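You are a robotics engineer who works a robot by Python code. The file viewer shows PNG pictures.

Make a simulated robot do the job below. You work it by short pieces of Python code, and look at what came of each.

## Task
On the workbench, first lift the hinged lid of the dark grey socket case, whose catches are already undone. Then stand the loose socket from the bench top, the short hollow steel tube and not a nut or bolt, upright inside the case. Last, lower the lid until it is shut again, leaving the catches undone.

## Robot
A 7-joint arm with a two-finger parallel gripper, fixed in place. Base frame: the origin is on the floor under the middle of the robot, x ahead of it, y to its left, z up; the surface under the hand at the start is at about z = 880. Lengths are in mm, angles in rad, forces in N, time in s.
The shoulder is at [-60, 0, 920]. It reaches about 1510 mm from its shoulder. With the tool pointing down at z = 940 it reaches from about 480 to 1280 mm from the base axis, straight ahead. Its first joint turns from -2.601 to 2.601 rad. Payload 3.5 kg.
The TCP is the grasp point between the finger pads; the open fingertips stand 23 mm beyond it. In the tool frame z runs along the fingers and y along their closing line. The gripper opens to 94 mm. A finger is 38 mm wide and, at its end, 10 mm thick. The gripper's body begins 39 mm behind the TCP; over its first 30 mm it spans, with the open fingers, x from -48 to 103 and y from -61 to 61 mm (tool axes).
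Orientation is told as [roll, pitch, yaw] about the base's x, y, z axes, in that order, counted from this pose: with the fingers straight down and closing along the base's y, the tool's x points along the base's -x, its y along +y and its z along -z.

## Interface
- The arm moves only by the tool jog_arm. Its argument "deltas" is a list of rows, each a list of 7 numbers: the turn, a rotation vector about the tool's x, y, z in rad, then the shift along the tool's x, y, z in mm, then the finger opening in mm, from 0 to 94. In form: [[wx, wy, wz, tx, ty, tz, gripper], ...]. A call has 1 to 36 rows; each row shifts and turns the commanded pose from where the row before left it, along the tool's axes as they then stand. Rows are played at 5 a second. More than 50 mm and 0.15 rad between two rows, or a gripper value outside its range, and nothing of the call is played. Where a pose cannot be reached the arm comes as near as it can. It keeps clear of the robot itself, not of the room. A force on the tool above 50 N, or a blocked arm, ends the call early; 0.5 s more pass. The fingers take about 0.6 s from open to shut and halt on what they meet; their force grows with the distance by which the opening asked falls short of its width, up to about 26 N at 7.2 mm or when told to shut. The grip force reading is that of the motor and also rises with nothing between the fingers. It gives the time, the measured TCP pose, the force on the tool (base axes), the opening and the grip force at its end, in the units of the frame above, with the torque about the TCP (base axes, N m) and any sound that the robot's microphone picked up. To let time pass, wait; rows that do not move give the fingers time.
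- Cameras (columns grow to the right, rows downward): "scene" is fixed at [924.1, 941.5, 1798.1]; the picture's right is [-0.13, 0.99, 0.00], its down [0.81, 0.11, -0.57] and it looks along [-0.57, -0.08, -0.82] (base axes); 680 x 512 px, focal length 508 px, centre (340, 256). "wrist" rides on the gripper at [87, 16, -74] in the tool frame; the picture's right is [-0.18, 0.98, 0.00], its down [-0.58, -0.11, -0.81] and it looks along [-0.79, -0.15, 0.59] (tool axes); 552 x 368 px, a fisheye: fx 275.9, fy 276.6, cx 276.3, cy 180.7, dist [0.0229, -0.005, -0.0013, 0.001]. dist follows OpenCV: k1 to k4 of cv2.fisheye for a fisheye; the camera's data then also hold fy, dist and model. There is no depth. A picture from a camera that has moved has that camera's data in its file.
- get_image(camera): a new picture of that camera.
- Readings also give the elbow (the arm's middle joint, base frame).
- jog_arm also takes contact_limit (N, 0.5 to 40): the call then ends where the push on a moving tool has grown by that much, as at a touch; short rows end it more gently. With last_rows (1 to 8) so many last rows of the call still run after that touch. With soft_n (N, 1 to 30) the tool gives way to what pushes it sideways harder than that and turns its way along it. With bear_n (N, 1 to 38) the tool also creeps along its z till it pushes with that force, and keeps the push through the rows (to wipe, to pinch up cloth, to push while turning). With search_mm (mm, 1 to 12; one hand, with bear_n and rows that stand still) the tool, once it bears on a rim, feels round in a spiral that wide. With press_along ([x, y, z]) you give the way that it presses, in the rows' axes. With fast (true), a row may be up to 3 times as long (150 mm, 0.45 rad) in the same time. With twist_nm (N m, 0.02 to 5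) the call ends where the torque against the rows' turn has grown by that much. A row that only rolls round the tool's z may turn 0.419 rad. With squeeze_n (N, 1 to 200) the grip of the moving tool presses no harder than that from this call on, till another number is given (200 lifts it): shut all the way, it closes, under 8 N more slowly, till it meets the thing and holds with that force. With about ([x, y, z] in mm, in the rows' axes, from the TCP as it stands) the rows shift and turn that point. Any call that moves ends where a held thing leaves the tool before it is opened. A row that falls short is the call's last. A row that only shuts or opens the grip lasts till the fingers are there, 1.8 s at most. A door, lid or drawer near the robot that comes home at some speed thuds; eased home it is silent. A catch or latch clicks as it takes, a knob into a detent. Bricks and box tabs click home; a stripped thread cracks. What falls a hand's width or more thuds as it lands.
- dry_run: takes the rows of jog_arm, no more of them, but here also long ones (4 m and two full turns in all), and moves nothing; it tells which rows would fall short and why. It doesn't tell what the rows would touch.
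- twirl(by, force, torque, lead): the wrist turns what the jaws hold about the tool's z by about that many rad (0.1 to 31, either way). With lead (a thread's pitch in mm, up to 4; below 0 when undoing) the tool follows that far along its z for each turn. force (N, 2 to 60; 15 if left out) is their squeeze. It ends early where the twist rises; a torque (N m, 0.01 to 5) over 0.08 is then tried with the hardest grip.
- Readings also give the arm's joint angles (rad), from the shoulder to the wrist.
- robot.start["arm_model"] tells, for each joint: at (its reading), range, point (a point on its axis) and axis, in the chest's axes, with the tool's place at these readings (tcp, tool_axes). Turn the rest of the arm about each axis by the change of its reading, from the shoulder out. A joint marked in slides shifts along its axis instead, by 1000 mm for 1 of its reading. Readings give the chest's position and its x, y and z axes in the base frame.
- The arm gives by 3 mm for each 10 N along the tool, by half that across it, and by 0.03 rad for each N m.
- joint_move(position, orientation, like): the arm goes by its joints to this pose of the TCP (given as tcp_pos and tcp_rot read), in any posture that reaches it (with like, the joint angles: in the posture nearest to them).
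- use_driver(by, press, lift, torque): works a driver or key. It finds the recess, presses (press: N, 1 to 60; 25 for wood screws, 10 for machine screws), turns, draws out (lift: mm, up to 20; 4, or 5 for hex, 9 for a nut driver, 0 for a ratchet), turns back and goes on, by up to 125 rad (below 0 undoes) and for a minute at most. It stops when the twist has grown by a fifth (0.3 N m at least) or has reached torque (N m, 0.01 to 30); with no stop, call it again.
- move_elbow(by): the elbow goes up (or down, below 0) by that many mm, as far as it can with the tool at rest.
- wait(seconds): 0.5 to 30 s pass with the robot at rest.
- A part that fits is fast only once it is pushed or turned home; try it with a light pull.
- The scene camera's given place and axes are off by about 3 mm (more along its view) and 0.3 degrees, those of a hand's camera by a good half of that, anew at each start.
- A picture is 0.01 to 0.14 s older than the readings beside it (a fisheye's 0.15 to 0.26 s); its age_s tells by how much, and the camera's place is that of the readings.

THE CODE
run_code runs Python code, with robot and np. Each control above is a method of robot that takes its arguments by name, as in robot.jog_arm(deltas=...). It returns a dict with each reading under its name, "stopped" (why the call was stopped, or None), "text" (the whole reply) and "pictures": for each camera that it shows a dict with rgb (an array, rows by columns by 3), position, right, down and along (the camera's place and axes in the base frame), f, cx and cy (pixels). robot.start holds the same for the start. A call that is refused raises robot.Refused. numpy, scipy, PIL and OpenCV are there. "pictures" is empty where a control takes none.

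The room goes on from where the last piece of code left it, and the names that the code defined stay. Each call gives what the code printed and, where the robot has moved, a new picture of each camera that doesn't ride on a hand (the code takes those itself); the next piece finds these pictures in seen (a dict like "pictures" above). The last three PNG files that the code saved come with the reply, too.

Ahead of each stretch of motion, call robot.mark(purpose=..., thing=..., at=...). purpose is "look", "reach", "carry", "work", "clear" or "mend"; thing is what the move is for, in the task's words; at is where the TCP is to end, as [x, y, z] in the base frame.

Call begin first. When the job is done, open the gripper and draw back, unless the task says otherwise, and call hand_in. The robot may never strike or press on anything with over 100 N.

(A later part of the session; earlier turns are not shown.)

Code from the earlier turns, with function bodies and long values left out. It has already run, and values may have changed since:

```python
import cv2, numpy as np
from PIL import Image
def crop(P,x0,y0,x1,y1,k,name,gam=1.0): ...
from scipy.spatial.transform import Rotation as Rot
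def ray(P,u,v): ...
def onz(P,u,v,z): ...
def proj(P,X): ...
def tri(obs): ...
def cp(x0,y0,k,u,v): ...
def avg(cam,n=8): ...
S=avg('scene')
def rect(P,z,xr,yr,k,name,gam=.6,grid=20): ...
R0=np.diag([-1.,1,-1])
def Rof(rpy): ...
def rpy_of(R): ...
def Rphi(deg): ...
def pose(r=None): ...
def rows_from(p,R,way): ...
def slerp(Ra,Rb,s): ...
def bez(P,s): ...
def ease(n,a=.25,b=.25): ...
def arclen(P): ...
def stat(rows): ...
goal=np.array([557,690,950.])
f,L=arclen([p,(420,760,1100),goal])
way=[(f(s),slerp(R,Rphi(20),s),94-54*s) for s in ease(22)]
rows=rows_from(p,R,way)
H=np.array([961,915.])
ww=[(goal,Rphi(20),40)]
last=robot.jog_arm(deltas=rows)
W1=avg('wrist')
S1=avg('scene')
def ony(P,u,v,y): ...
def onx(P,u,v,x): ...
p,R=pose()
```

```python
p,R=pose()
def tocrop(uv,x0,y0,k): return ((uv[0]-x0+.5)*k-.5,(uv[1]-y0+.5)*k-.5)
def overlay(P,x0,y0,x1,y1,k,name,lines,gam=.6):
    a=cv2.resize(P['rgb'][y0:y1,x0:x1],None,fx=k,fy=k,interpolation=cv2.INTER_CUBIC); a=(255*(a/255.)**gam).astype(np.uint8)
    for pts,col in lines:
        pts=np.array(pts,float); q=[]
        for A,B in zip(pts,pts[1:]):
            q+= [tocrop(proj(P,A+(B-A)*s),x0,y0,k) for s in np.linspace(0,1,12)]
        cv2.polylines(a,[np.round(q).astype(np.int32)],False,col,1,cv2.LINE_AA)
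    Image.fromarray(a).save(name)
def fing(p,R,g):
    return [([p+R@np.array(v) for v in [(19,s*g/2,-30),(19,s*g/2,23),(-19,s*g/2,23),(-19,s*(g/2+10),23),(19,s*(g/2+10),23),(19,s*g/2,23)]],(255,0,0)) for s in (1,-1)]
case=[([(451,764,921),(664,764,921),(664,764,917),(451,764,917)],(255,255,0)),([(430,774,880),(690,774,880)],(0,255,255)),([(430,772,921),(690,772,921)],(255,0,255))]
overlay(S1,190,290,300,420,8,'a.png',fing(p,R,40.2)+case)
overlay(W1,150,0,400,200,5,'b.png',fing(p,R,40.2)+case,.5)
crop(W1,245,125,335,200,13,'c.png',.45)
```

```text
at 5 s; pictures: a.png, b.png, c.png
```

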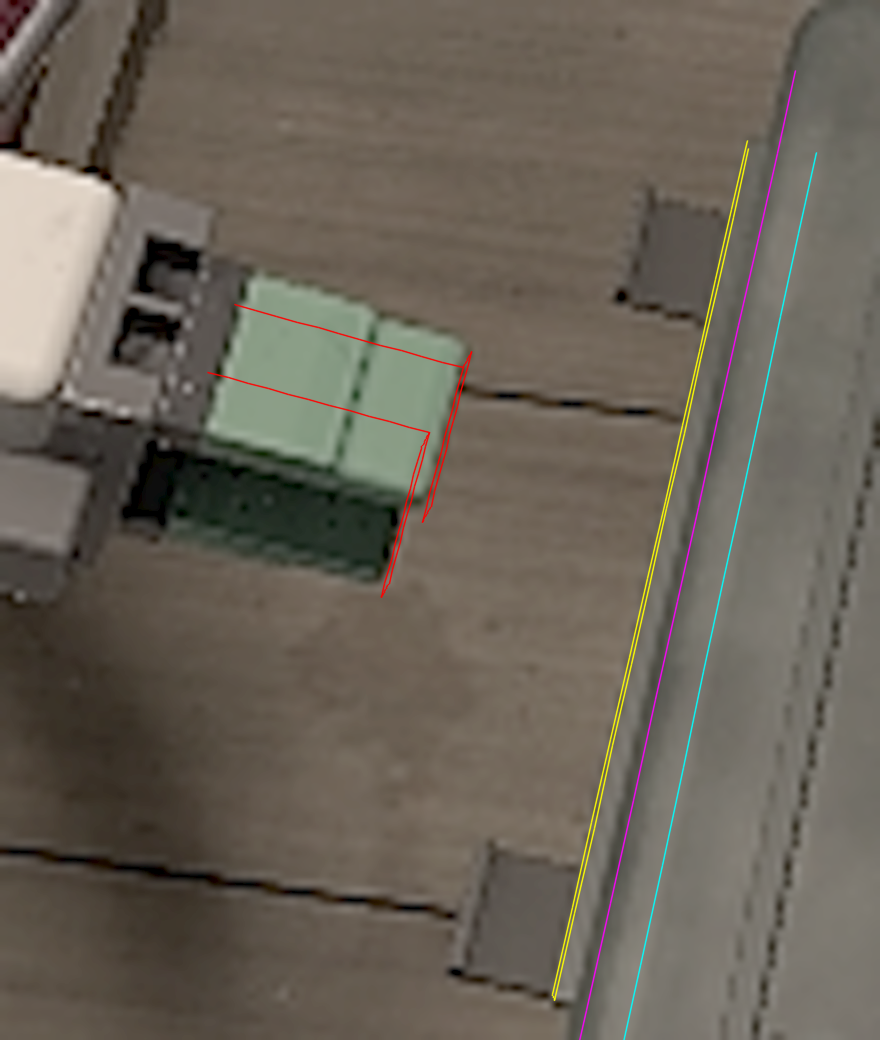

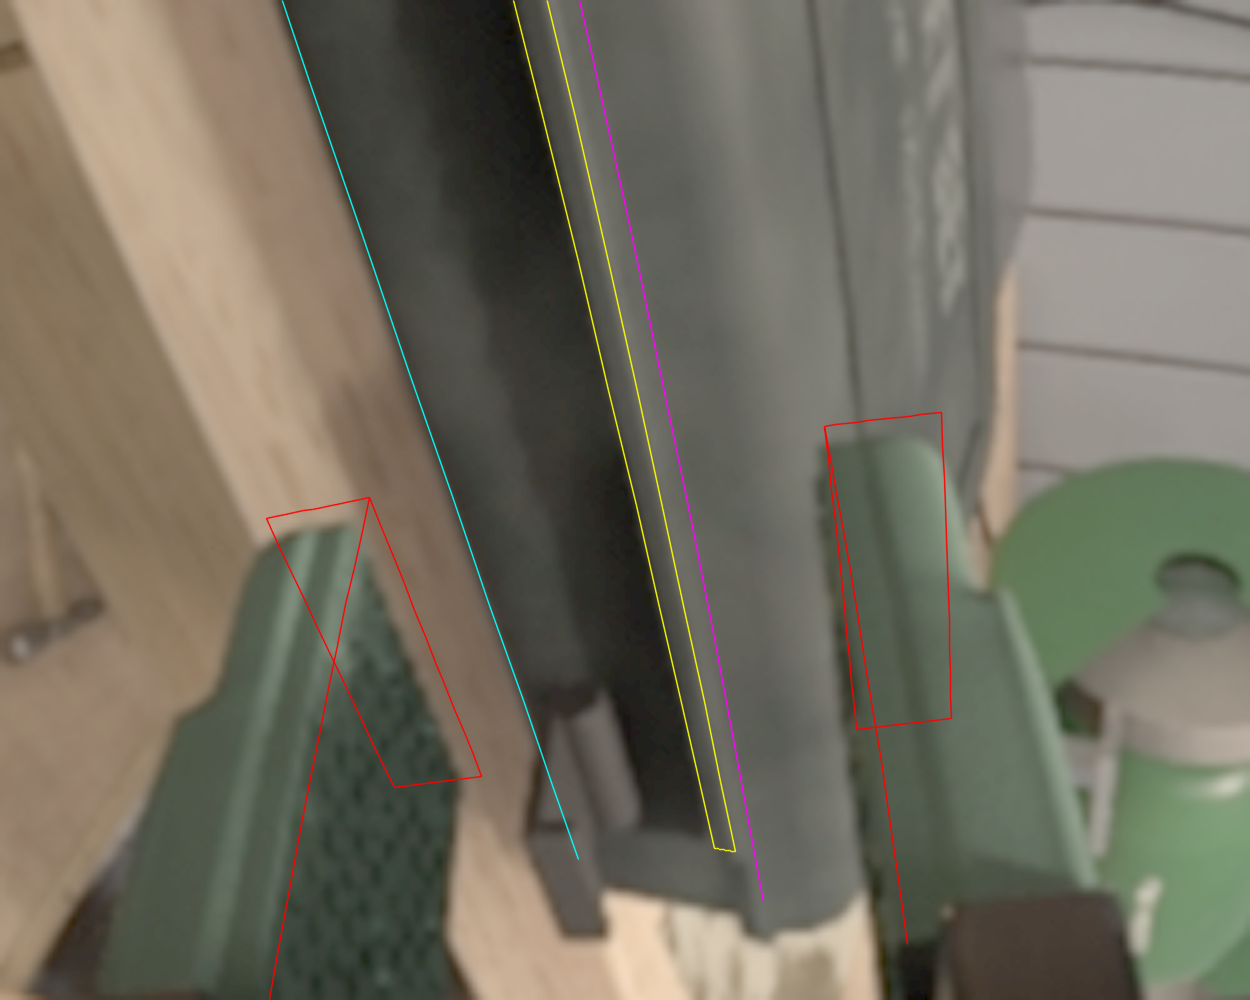

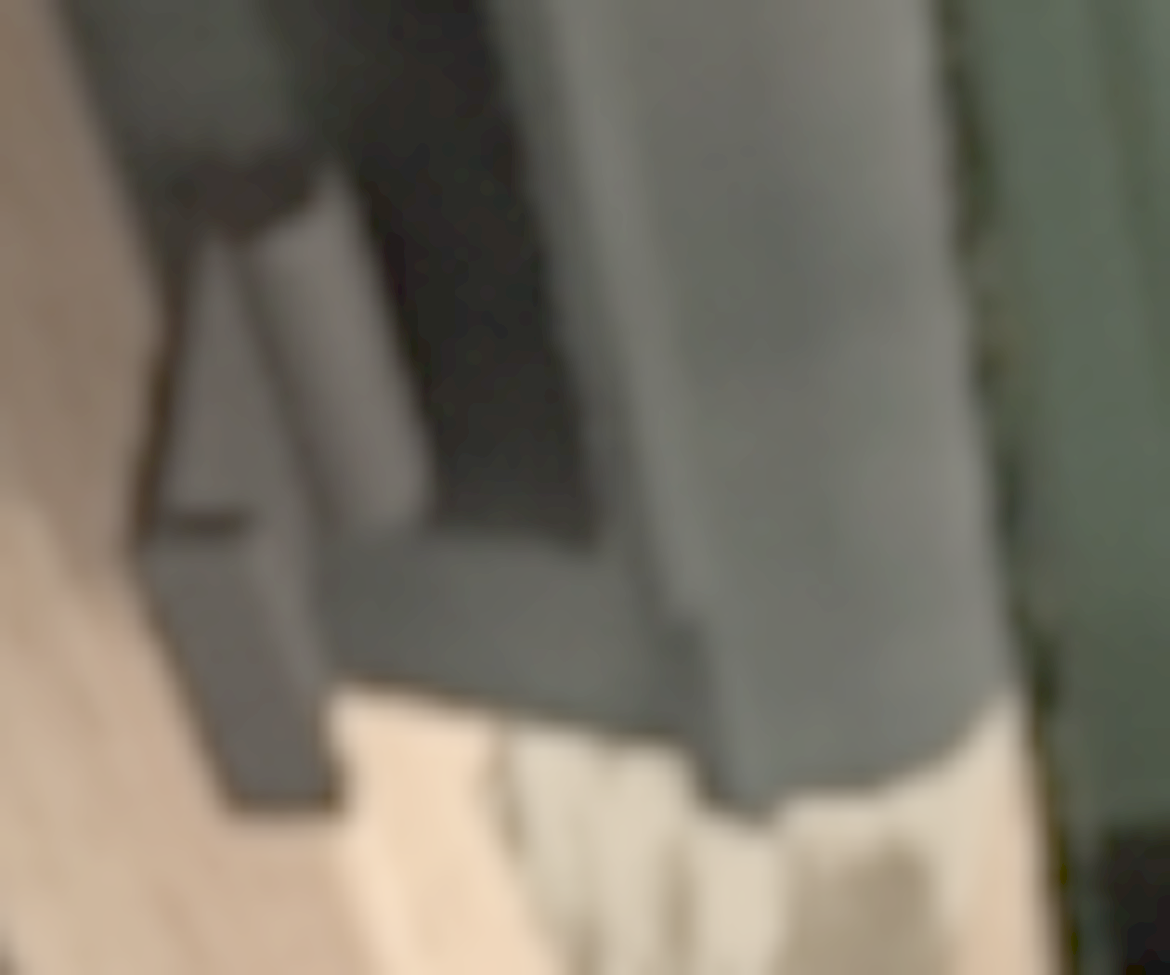

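```python
XC=559.
def tcp_from_tip(y,z,ph,g,x=None):
    R=Rphi(ph); return np.array([XC if x is None else x,y,z])-R@np.array([0,-g/2,23])
p,R=pose()
goal=tcp_from_tip(768.7,910,20,40); print(goal)
way=[(p+(goal-p)*s,slerp(R,Rphi(20),s),40) for s in ease(7,.25,.6)]
rows=rows_from(p,R,way); stat(rows)
robot.mark(purpose='reach',thing='lid of the socket case',at=[float(v) for v in goal])
last=robot.jog_arm(deltas=rows); print(last['text'])
W2=avg('wrist'); S2=avg('scene')
p,R=pose(); print('tip',p+R@np.array([0,-20,23]))
overlay(S2,210,290,320,420,8,'a.png',fing(p,R,40.2)+case)
overlay(W2,150,0,400,230,5,'b.png',case,.5)
```

```text
[559.    753.927 936.66 ]
7 rows; max turn 0.0010743220791218917 max shift 15.826672034970056
time: 7.3
tcp_pos: [558.6, 752.5, 937.2]
tcp_rot: [1.227, 0.0, 0.001]
force: [0.9, 0.7, -0.1]
wrist_torque: [-0.03, 0.03, 0.03]
gripper_width: 40.2
grasp_force: 0.0
joint angles: [-0.761, 1.66, 0.147, 0.173, 1.047, -0.906, 0.412]
elbow: [486.4, 520.2, 986.4]
joints allow a turn about the tool's z of: [2.443, -3.316]
chest position: [-60.2, 0.8, 919.5]
chest axes: [[1.0, 0.0, 0.0003], [0.0, 1.0, -0.0012], [-0.0003, 0.0012, 1.0]]
tip [558.585 767.413 910.618]
at 7 s; pictures: scene, a.png, b.png
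```

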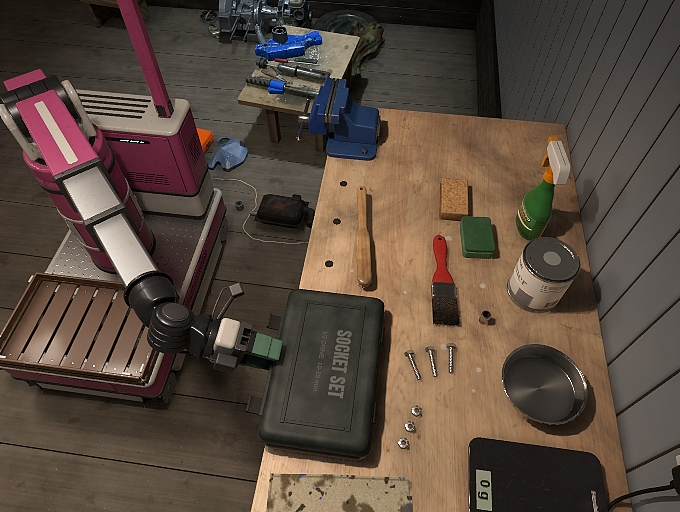

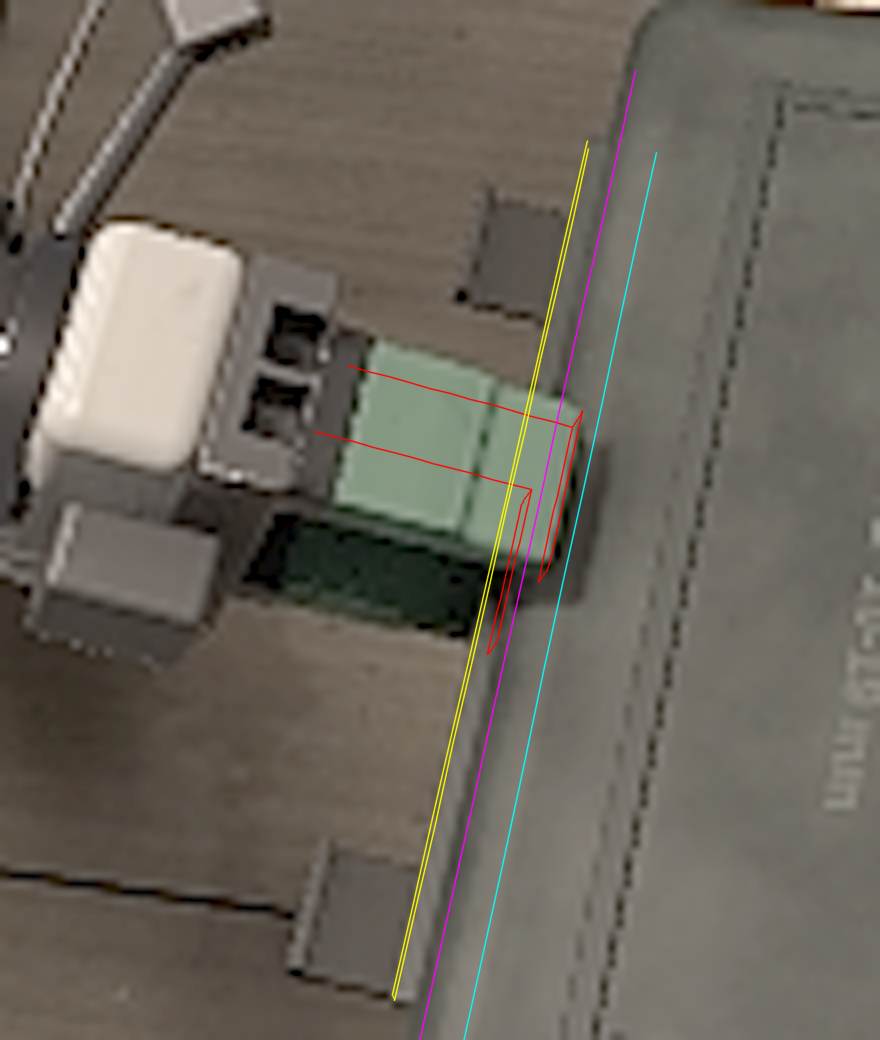

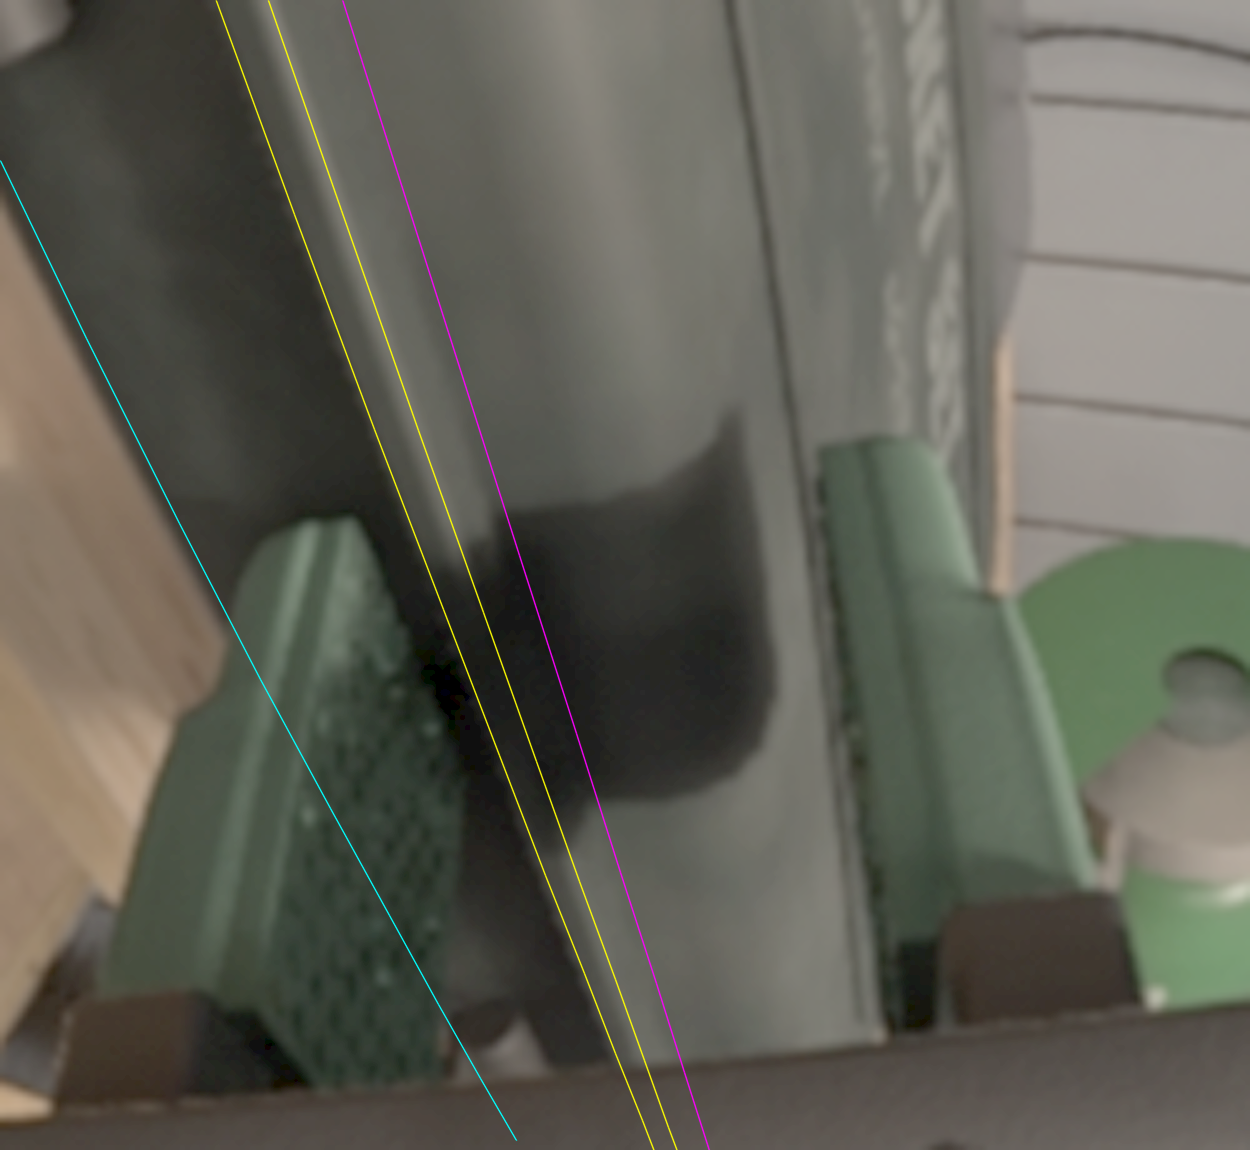

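```python
def apply(c,rows):
    p,R=c
    for r in rows:
        p=p+R@np.array(r[3:6]); R=R@Rot.from_rotvec(r[:3]).as_matrix()
    return p,R
cmd=apply((np.array([557,690,950.]),Rphi(20)),rows)
def go(way,**kw):
    global cmd,last
    rows=rows_from(*cmd,way); stat(rows)
    last=robot.jog_arm(deltas=rows,**kw); print(last['text'])
    cmd=pose() if last['stopped'] else apply(cmd,rows)
    print('cmd',cmd[0],rpy_of(cmd[1]),'stopped',last['stopped'])
H=np.array([961.,917.])
def lidpt(th,r,n):
    t=np.radians(th); return H+r*np.array([-np.cos(t),np.sin(t)])+n*np.array([np.sin(t),np.cos(t)])
def hook(th,ph,rt,g):
    n=-(197-rt)*np.tan(np.radians(ph-th))
    return (tcp_from_tip(*lidpt(th,rt,n),ph,g),Rphi(ph),g)
way=[(tcp_from_tip(768.8,913.5,20,40),Rphi(20),40)]+[hook(th,20+.3*th,rt,40) for th,rt in [(.5,192),(1.7,191.7),(3,191.3),(4.3,191),(5.6,190.5),(7,190)]]
robot.mark(purpose='work',thing='lid of the socket case',at=[float(v) for v in hook(95,92,174,27)[0]])
go(way,contact_limit=6)
W3=avg('wrist',4); S3=avg('scene',4)
crop(W3,100,0,450,260,3,'b.png',.5)
```

```text
7 rows; max turn 0.007330382858375873 max shift 4.7994239614273315
time: 9.2
tcp_pos: [560.5, 759.0, 963.3]
tcp_rot: [1.187, 0.0, -0.002]
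force: [0.2, -1.5, -1.0]
wrist_torque: [0.0, -0.01, 0.03]
gripper_width: 40.2
grasp_force: 0.8
joint angles: [-0.768, 1.698, 0.152, 0.178, 0.974, -0.937, 0.485]
elbow: [488.7, 532.3, 1017.9]
joints allow a turn about the tool's z of: [2.443, -3.491]
chest position: [-60.2, 0.8, 919.5]
chest axes: [[1.0, 0.0, 0.0003], [0.0, 1.0, -0.0012], [-0.0003, 0.0012, 1.0]]
cmd [559.    758.4   965.464] [1.185 0.    0.   ] stopped None
at 9 s; pictures: scene, b.png
```

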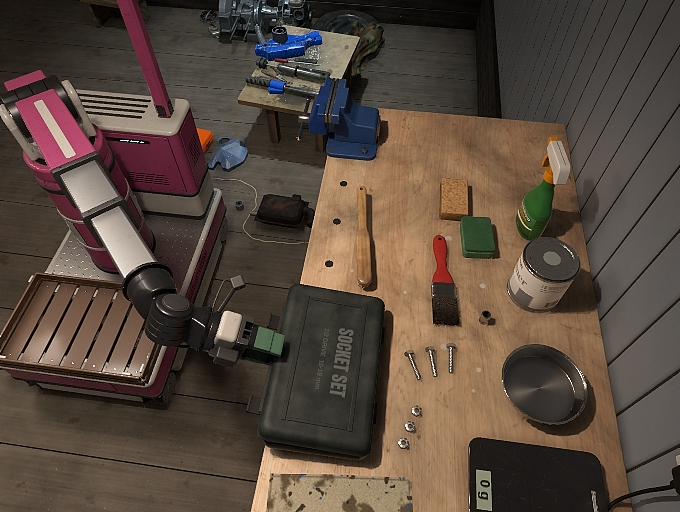

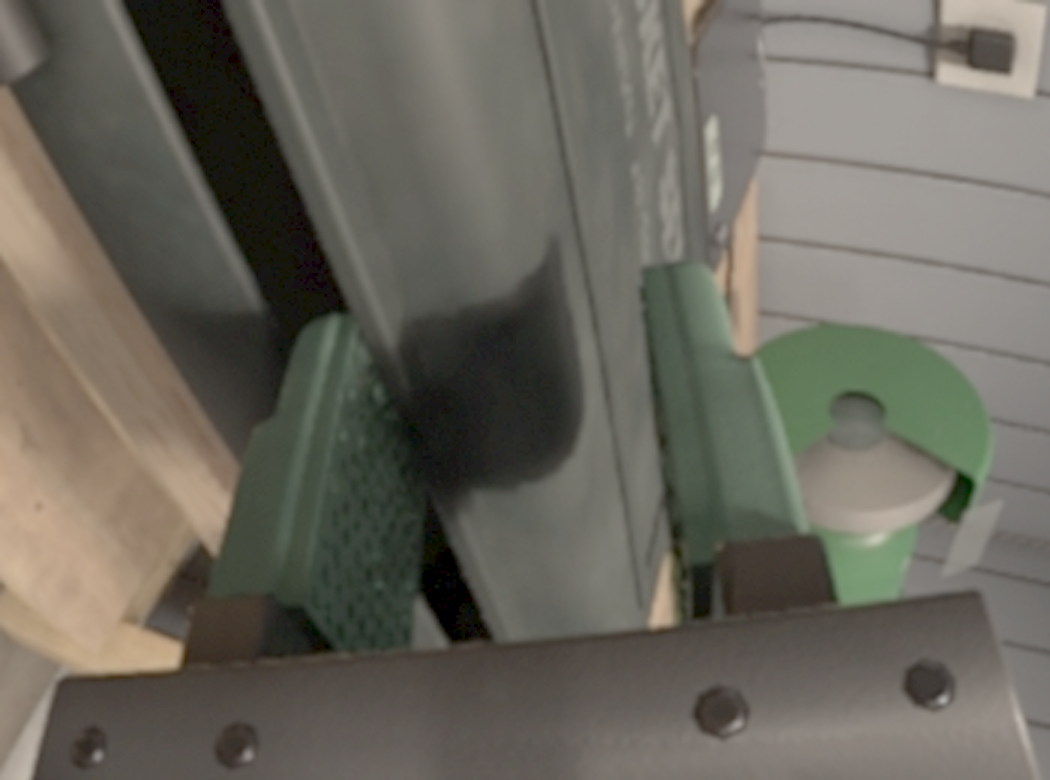

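```python
way=[]
for s in ease(20,.25,.35):
    th=7+83*s
    rt=np.interp(th,[7,40],[190,174]); rel=np.interp(th,[7,68],[15.1,0])
    g=40-3.3*int(np.clip((th-38)/8.5+1,0,4))
    way.append(hook(th,th+rel,rt,g))
print([w[2] for w in way])
print(robot.dry_run(deltas=rows_from(*cmd,way))['text'])
go(way)
W4=avg('wrist',4); S4=avg('scene',6)
crop(W4,0,0,552,368,2,'b.png',.5)
crop(S4,220,180,480,480,4,'a.png',.55)
```

```text
[40.0, 40.0, 40.0, 40.0, 40.0, 40.0, 40.0, 36.7, 36.7, 33.4, 30.1, 30.1, 26.8, 26.8, 26.8, 26.8, 26.8, 26.8, 26.8, 26.8]
every row is in reach
20 rows; max turn 0.09608215627050413 max shift 20.58324659539268
time: 13.5
tcp_pos: [560.1, 975.9, 1114.5]
tcp_rot: [0.008, 0.0, -0.003]
force: [-0.1, -0.4, 0.2]
wrist_torque: [0.01, 0.0, -0.01]
gripper_width: 26.6
grasp_force: 0.2
joint angles: [-1.004, 1.881, 0.323, 0.347, 0.003, -1.871, 1.009]
elbow: [507.1, 893.1, 1258.7]
joints allow a turn about the tool's z of: [1.92, -4.014]
chest position: [-60.0, 2.2, 919.0]
chest axes: [[1.0, 0.0, 0.0003], [0.0, 1.0, -0.0018], [-0.0003, 0.0018, 1.0]]
cmd [ 559.   974.4 1114. ] [-0.  0. -0.] stopped None
at 14 s; pictures: scene, b.png, a.png
```

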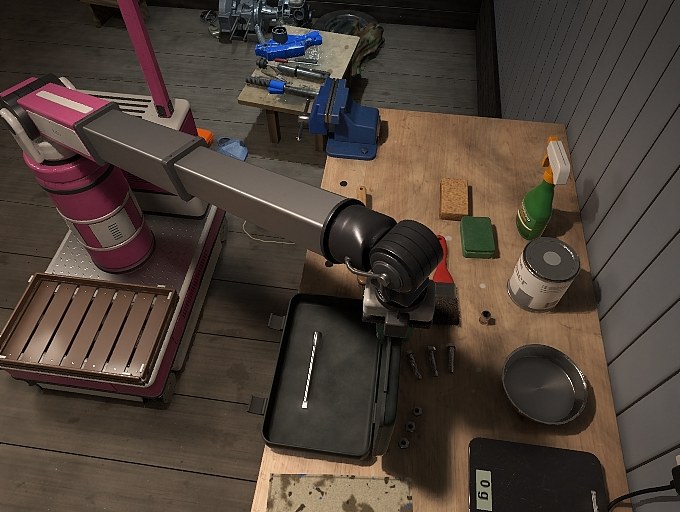

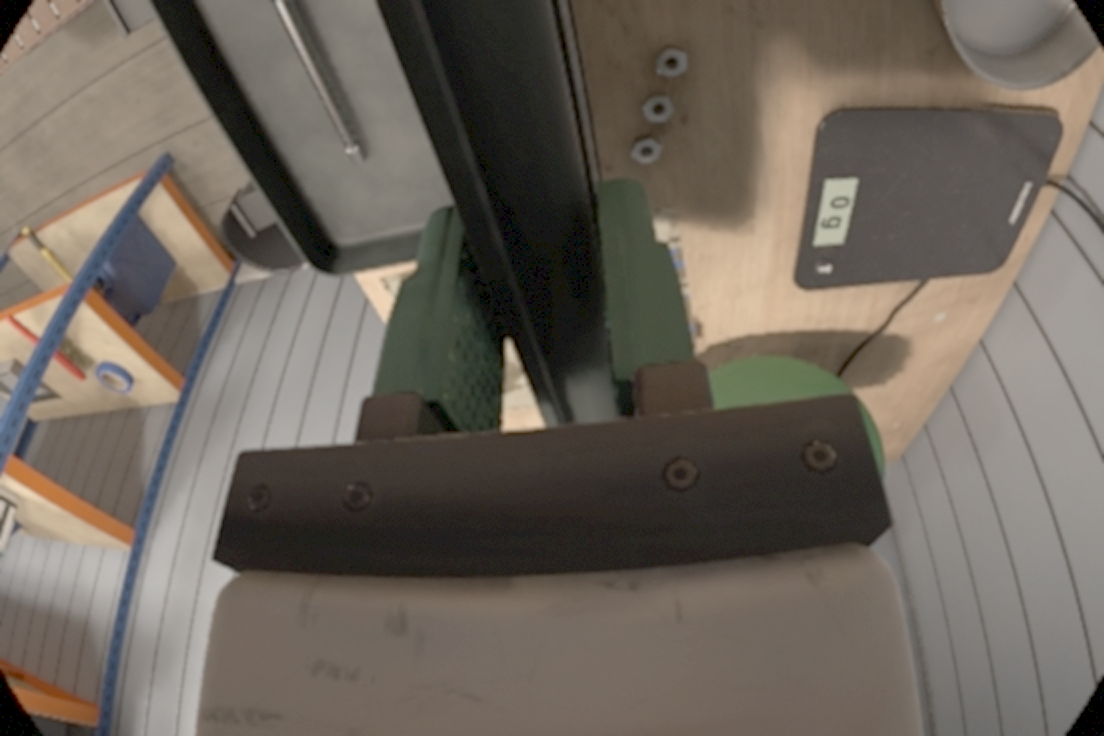

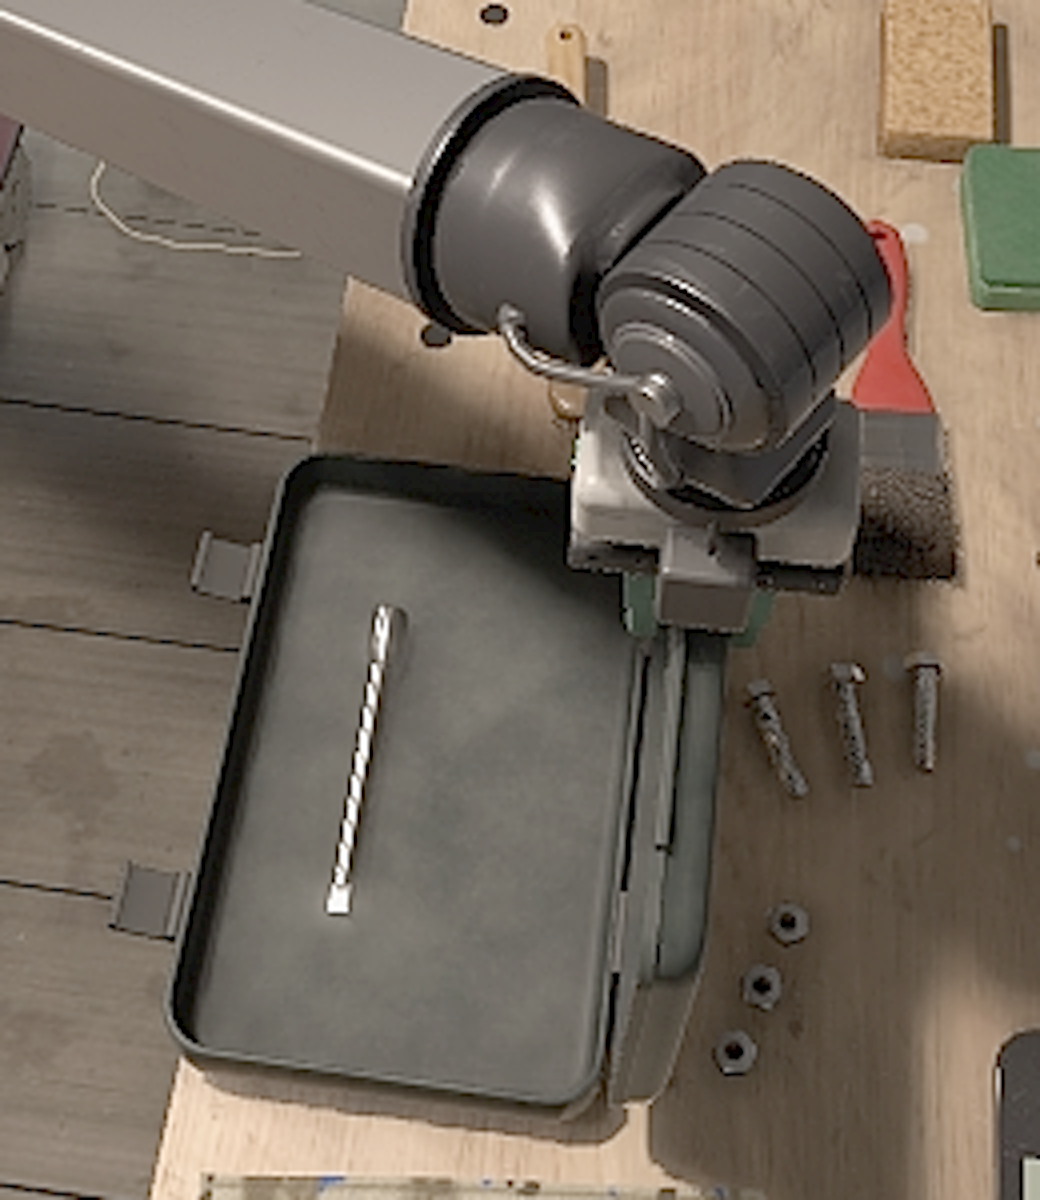

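```python
def lidlines(th,dx=0):
    L=lambda x,r,n:(x+dx,*lidpt(th,r,n))
    return [([L(451,197,0),L(664,197,0),L(664,197,4),L(451,197,4),L(451,197,0)],(255,255,0)),
            ([L(410,0,0),L(410,175,0),L(426,191,0),L(690,191,0),L(706,175,0),L(706,0,0)],(0,255,255)),
            ([L(430,175,21),L(686,175,21)],(255,0,255))]
p,R=pose()
overlay(W4,150,0,400,230,5,'b.png',lidlines(90)+fing(p,R,26.6),.4)
overlay(S4,340,310,440,470,7,'a.png',lidlines(90)+fing(p,R,26.6),.5)
print('lip corner',onx(S4,*cp(220,180,4,656,848),663),onx(S4,*cp(220,180,4,668,850),663))
```

```text
lip corner [ 663.     968.257 1101.185] [ 663.     972.532 1100.767]
at 14 s; pictures: b.png, a.png
```

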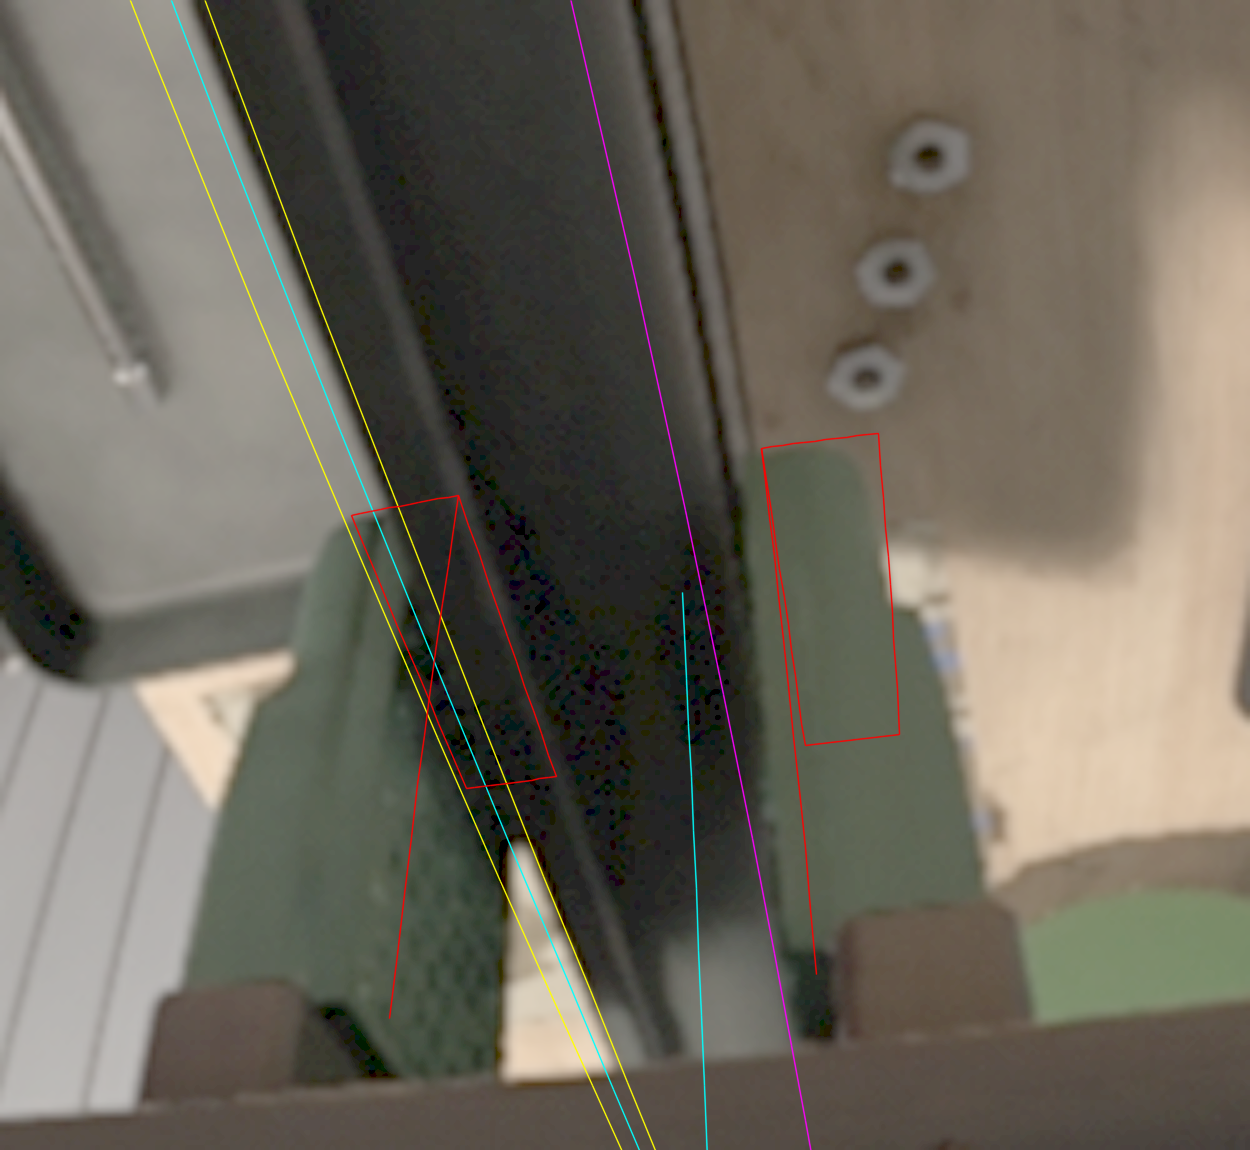

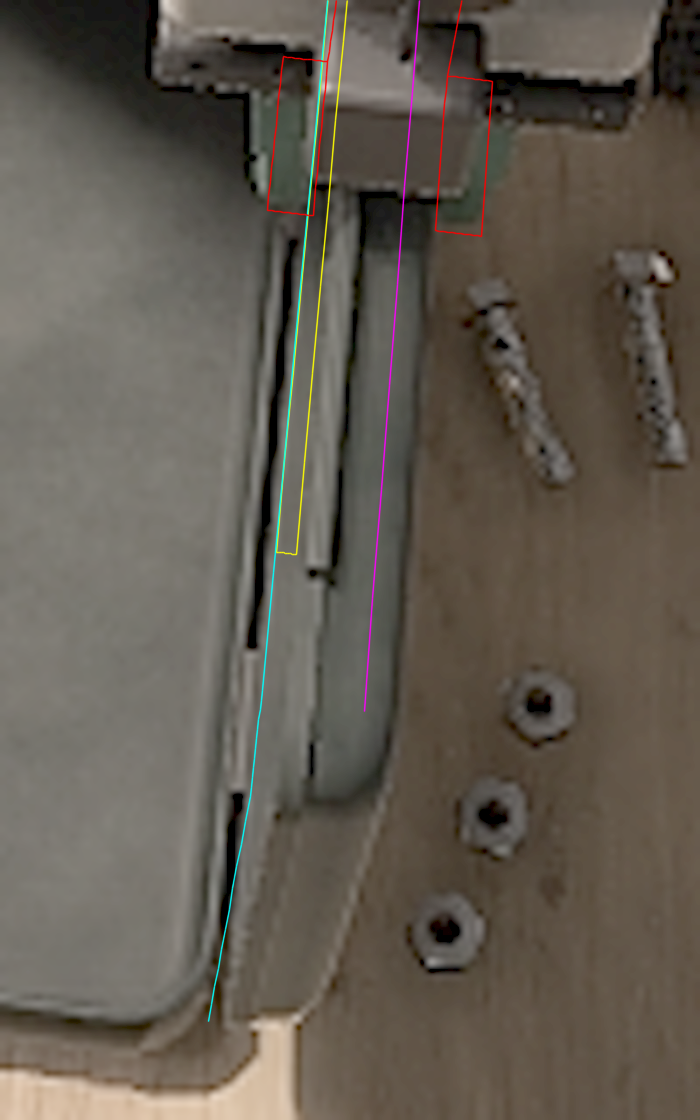

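```python
def back(th,ph,g,r=197):
    # far finger's face keeps 26.8 mm off the lid's seam plane
    R=Rphi(ph); q=np.array([XC,*lidpt(th,r-23,26.8)])
    return (q-R@np.array([0,g/2,23]),R,g)
print(back(90,90,26.8)[0],cmd[0])
way=[back(90+10*(i+1)/7,90+5*(i+1)/7,26.8+3.3*(i+1)) for i in range(7)]
print(robot.dry_run(deltas=rows_from(*cmd,way))['text'])
robot.mark(purpose='work',thing='lid of the socket case',at=[float(v) for v in way[-1][0]])
go(way)
W5=avg('wrist',4); S5=avg('scene',6)
p,R=pose()
overlay(W5,100,0,420,230,4,'b.png',lidlines(100)+fing(p,R,last['gripper_width']),.5)
overlay(S5,340,300,470,470,7,'a.png',lidlines(100)+fing(p,R,last['gripper_width']),.5)
```

```text
[ 559.   974.4 1114. ] [ 559.   974.4 1114. ]
every row is in reach
7 rows; max turn 0.012466637514245356 max shift 3.0155937387191454
time: 15.4
tcp_pos: [560.1, 995.6, 1109.7]
tcp_rot: [-0.087, 0.001, 0.002]
force: [-1.0, 1.0, 0.4]
wrist_torque: [0.02, 0.01, -0.01]
gripper_width: 50.0
grasp_force: 0.0
joint angles: [-1.019, 1.869, 0.337, 0.361, -0.047, -1.939, 1.002]
elbow: [509.6, 925.1, 1252.6]
joints allow a turn about the tool's z of: [1.92, -0.524]
chest position: [-60.0, 2.3, 919.0]
chest axes: [[1.0, 0.0, 0.0003], [0.0, 1.0, -0.0019], [-0.0003, 0.0019, 1.0]]
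cmd [ 559.     994.757 1108.79 ] [-0.087  0.     0.   ] stopped None
at 15 s; pictures: scene, b.png, a.png
```

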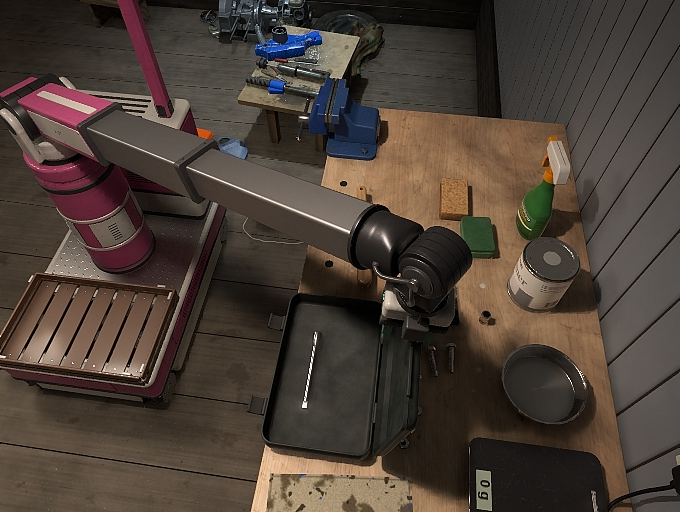

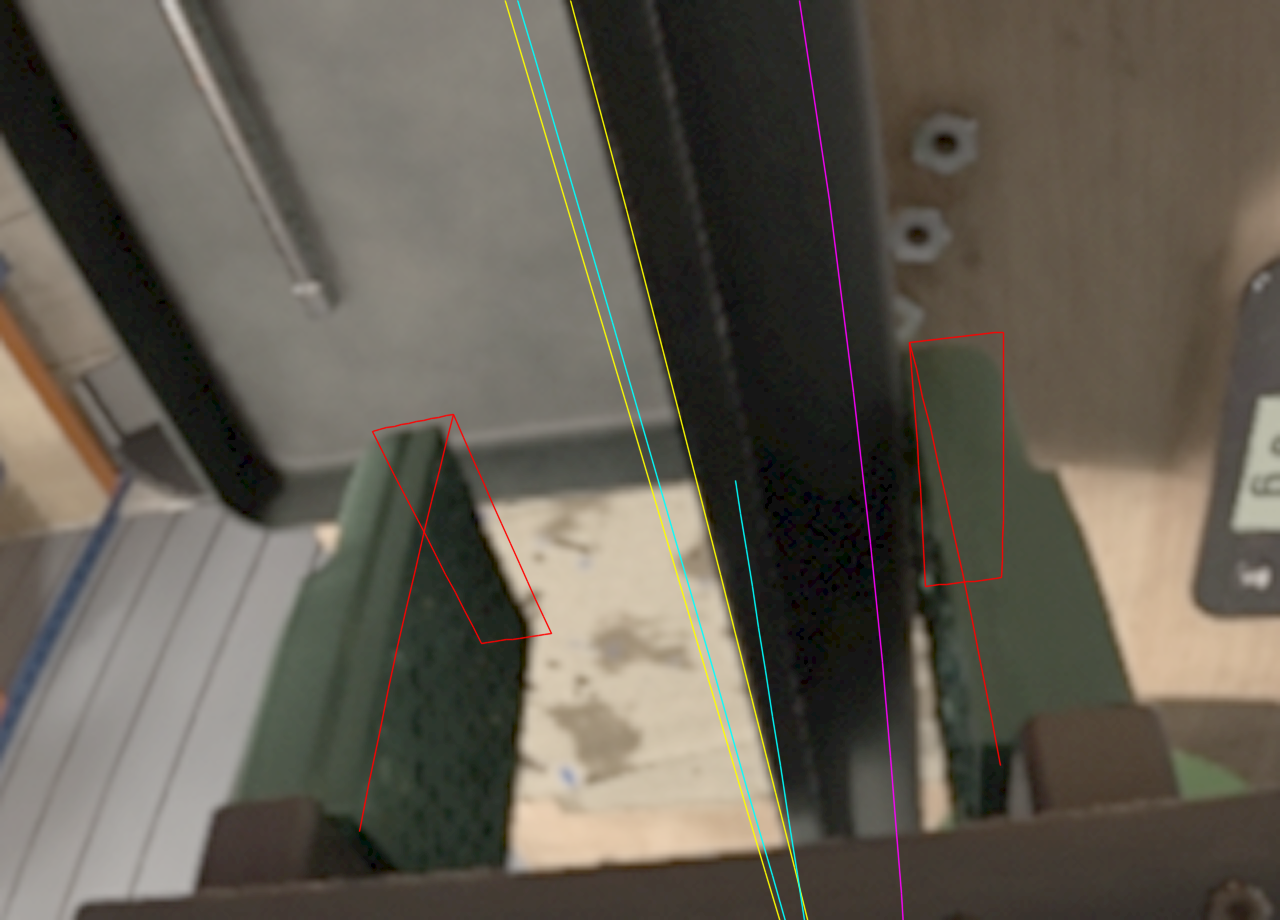

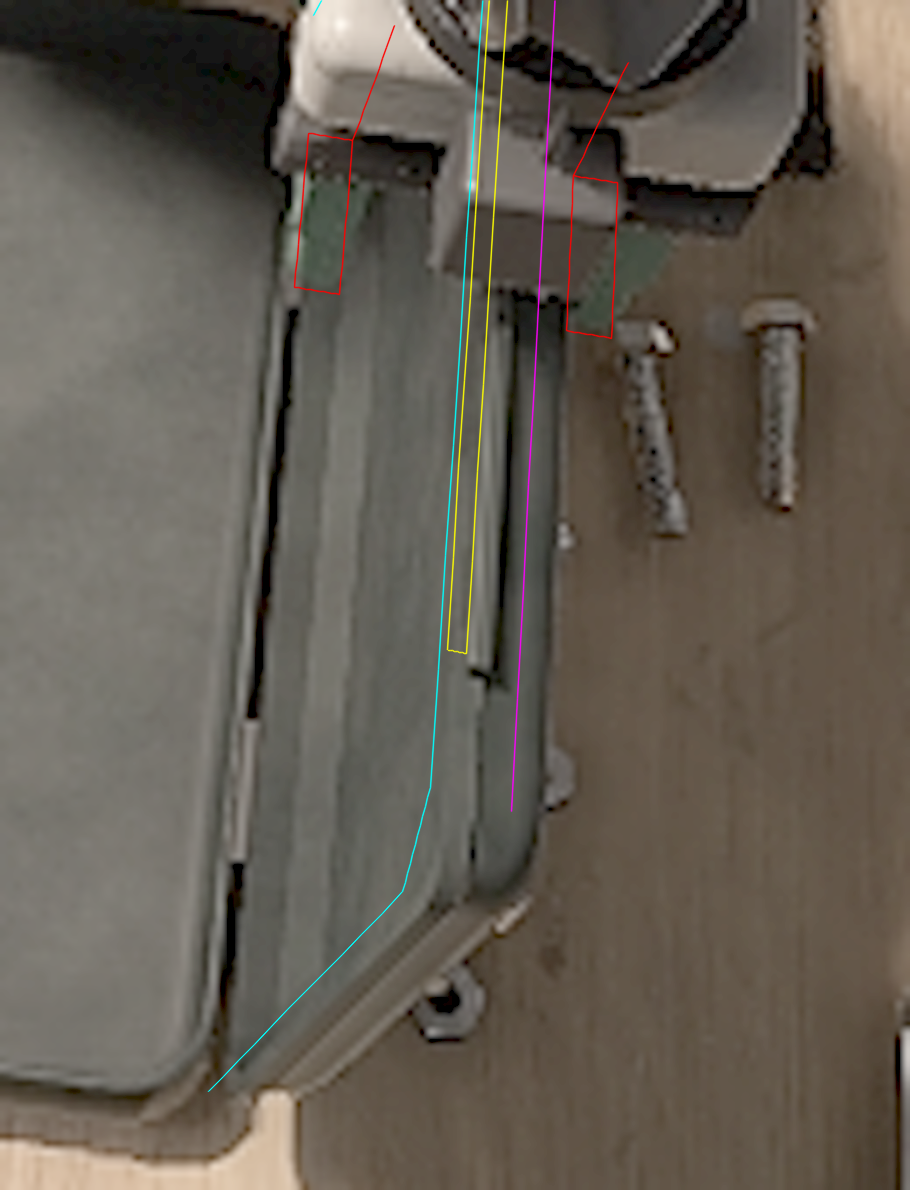

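```python
n=9
way=[back(100+13*(i+1)/n,95,min(69.7,49.9+3.3*(i+1)),197-7*(i+1)/n) for i in range(n)]
print(robot.dry_run(deltas=rows_from(*cmd,way))['text'])
robot.mark(purpose='work',thing='lid of the socket case',at=[float(v) for v in way[-1][0]])
go(way)
W6=avg('wrist',6); S6=avg('scene',6)
p,R=pose()
overlay(W6,0,0,552,368,2,'b.png',lidlines(110)+fing(p,R,last['gripper_width']),.5)
overlay(S6,340,280,520,480,6,'a.png',lidlines(110)+fing(p,R,last['gripper_width']),.5)
```

```text
every row is in reach
9 rows; max turn 8.64702395127061e-18 max shift 4.5001679202859055
time: 17.6
tcp_pos: [560.2, 1018.2, 1086.8]
tcp_rot: [-0.088, -0.003, -0.002]
force: [-0.3, 1.5, 0.7]
wrist_torque: [0.05, -0.02, -0.03]
gripper_width: 69.9
grasp_force: 0.9
joint angles: [-1.03, 1.847, 0.342, 0.368, -0.049, -1.92, 1.016]
elbow: [508.8, 950.8, 1230.3]
joints allow a turn about the tool's z of: [1.92, -0.698]
chest position: [-60.0, 2.3, 919.0]
chest axes: [[1.0, 0.0, 0.0003], [0.0, 1.0, -0.002], [-0.0003, 0.002, 1.0]]
cmd [ 559.    1018.209 1086.203] [-0.087  0.     0.   ] stopped None
at 18 s; pictures: scene, b.png, a.png
```

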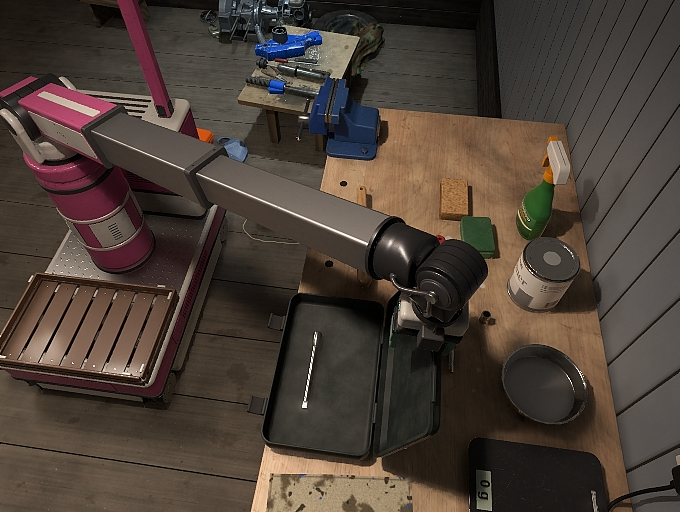

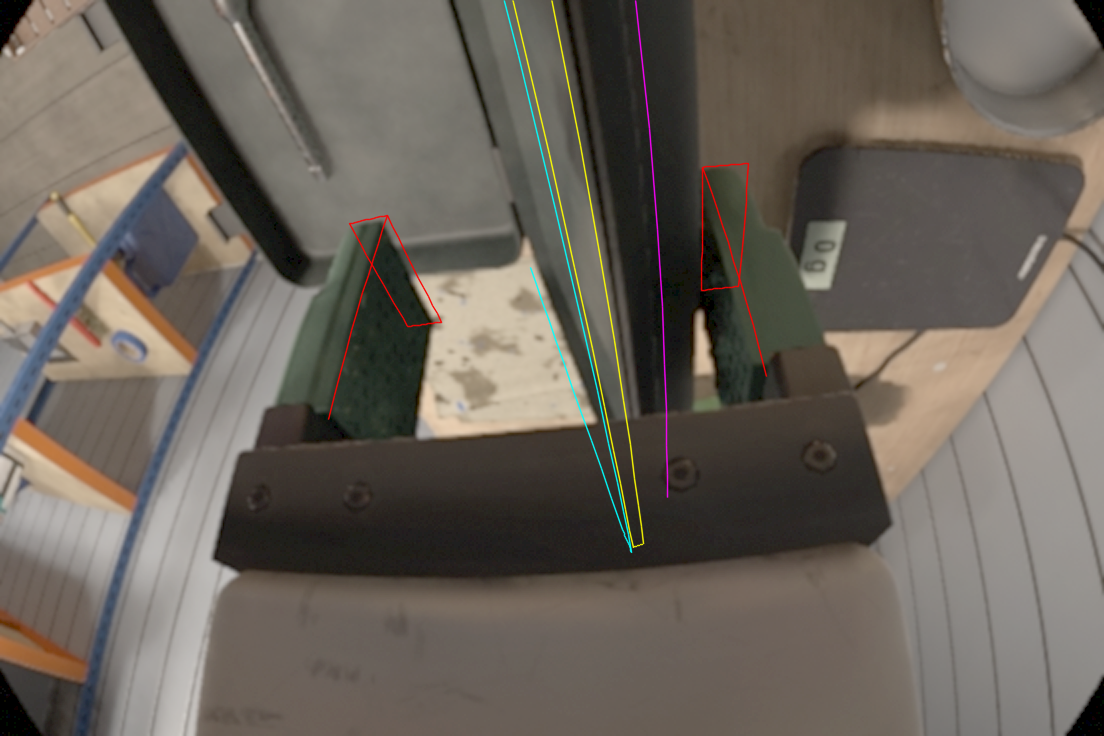

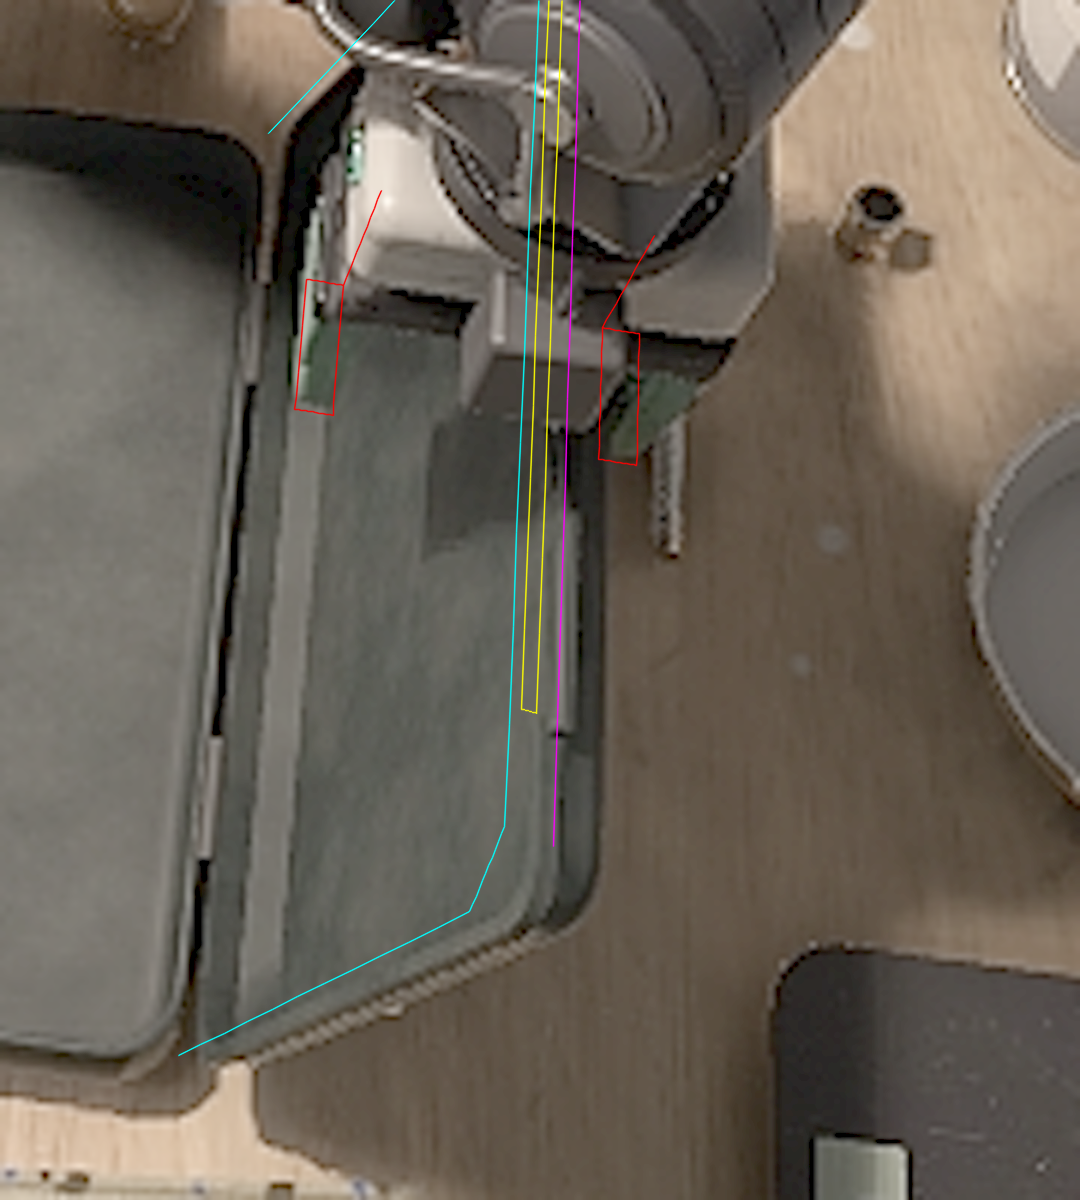

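```python
n=7
way=[back(113+9*(i+1)/n,95+4.5*(i+1)/n,69.7,190+3*(i+1)/n) for i in range(n)]
q,Q,g=way[-1]
for th in (110,121): print(th,'lip in tool',Q.T@(np.array([XC,*lidpt(th,197,0)])-q),'wall',Q.T@(np.array([XC,*lidpt(th,150,0)])-q))
print(robot.dry_run(deltas=rows_from(*cmd,way))['text'])
robot.mark(purpose='work',thing='lid of the socket case',at=[float(v) for v in way[-1][0]])
go(way)
W7=avg('wrist',6); S7=avg('scene',6)
p,R=pose()
overlay(W7,0,0,552,368,2,'b.png',lidlines(110)+fing(p,R,last['gripper_width']),.5)
overlay(S7,340,280,520,480,6,'a.png',lidlines(110)+fing(p,R,last['gripper_width']),.5)
```

```text
110 lip in tool [  0.    -19.066 -23.898] wall [  0.    -27.631  22.315]
121 lip in tool [  0.     17.235 -13.489] wall [ 0.     0.009 30.241]
every row is in reach
7 rows; max turn 0.011219973762820868 max shift 3.9117796880301174
time: 19.2
tcp_pos: [560.6, 1043.3, 1077.7]
tcp_rot: [-0.159, -0.003, 0.0]
force: [0.0, 0.3, 0.0]
wrist_torque: [0.0, -0.02, 0.0]
gripper_width: 69.5
grasp_force: 0.0
joint angles: [-1.044, 1.833, 0.358, 0.382, -0.087, -1.965, 1.018]
elbow: [511.0, 985.1, 1222.5]
joints allow a turn about the tool's z of: [1.92, -0.524]
chest position: [-60.0, 2.3, 919.0]
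chest axes: [[1.0, 0.0, 0.0003], [0.0, 1.0, -0.002], [-0.0003, 0.002, 1.0]]
cmd [ 559.    1043.238 1075.403] [-0.166  0.     0.   ] stopped None
at 19 s; pictures: scene, b.png, a.png
```

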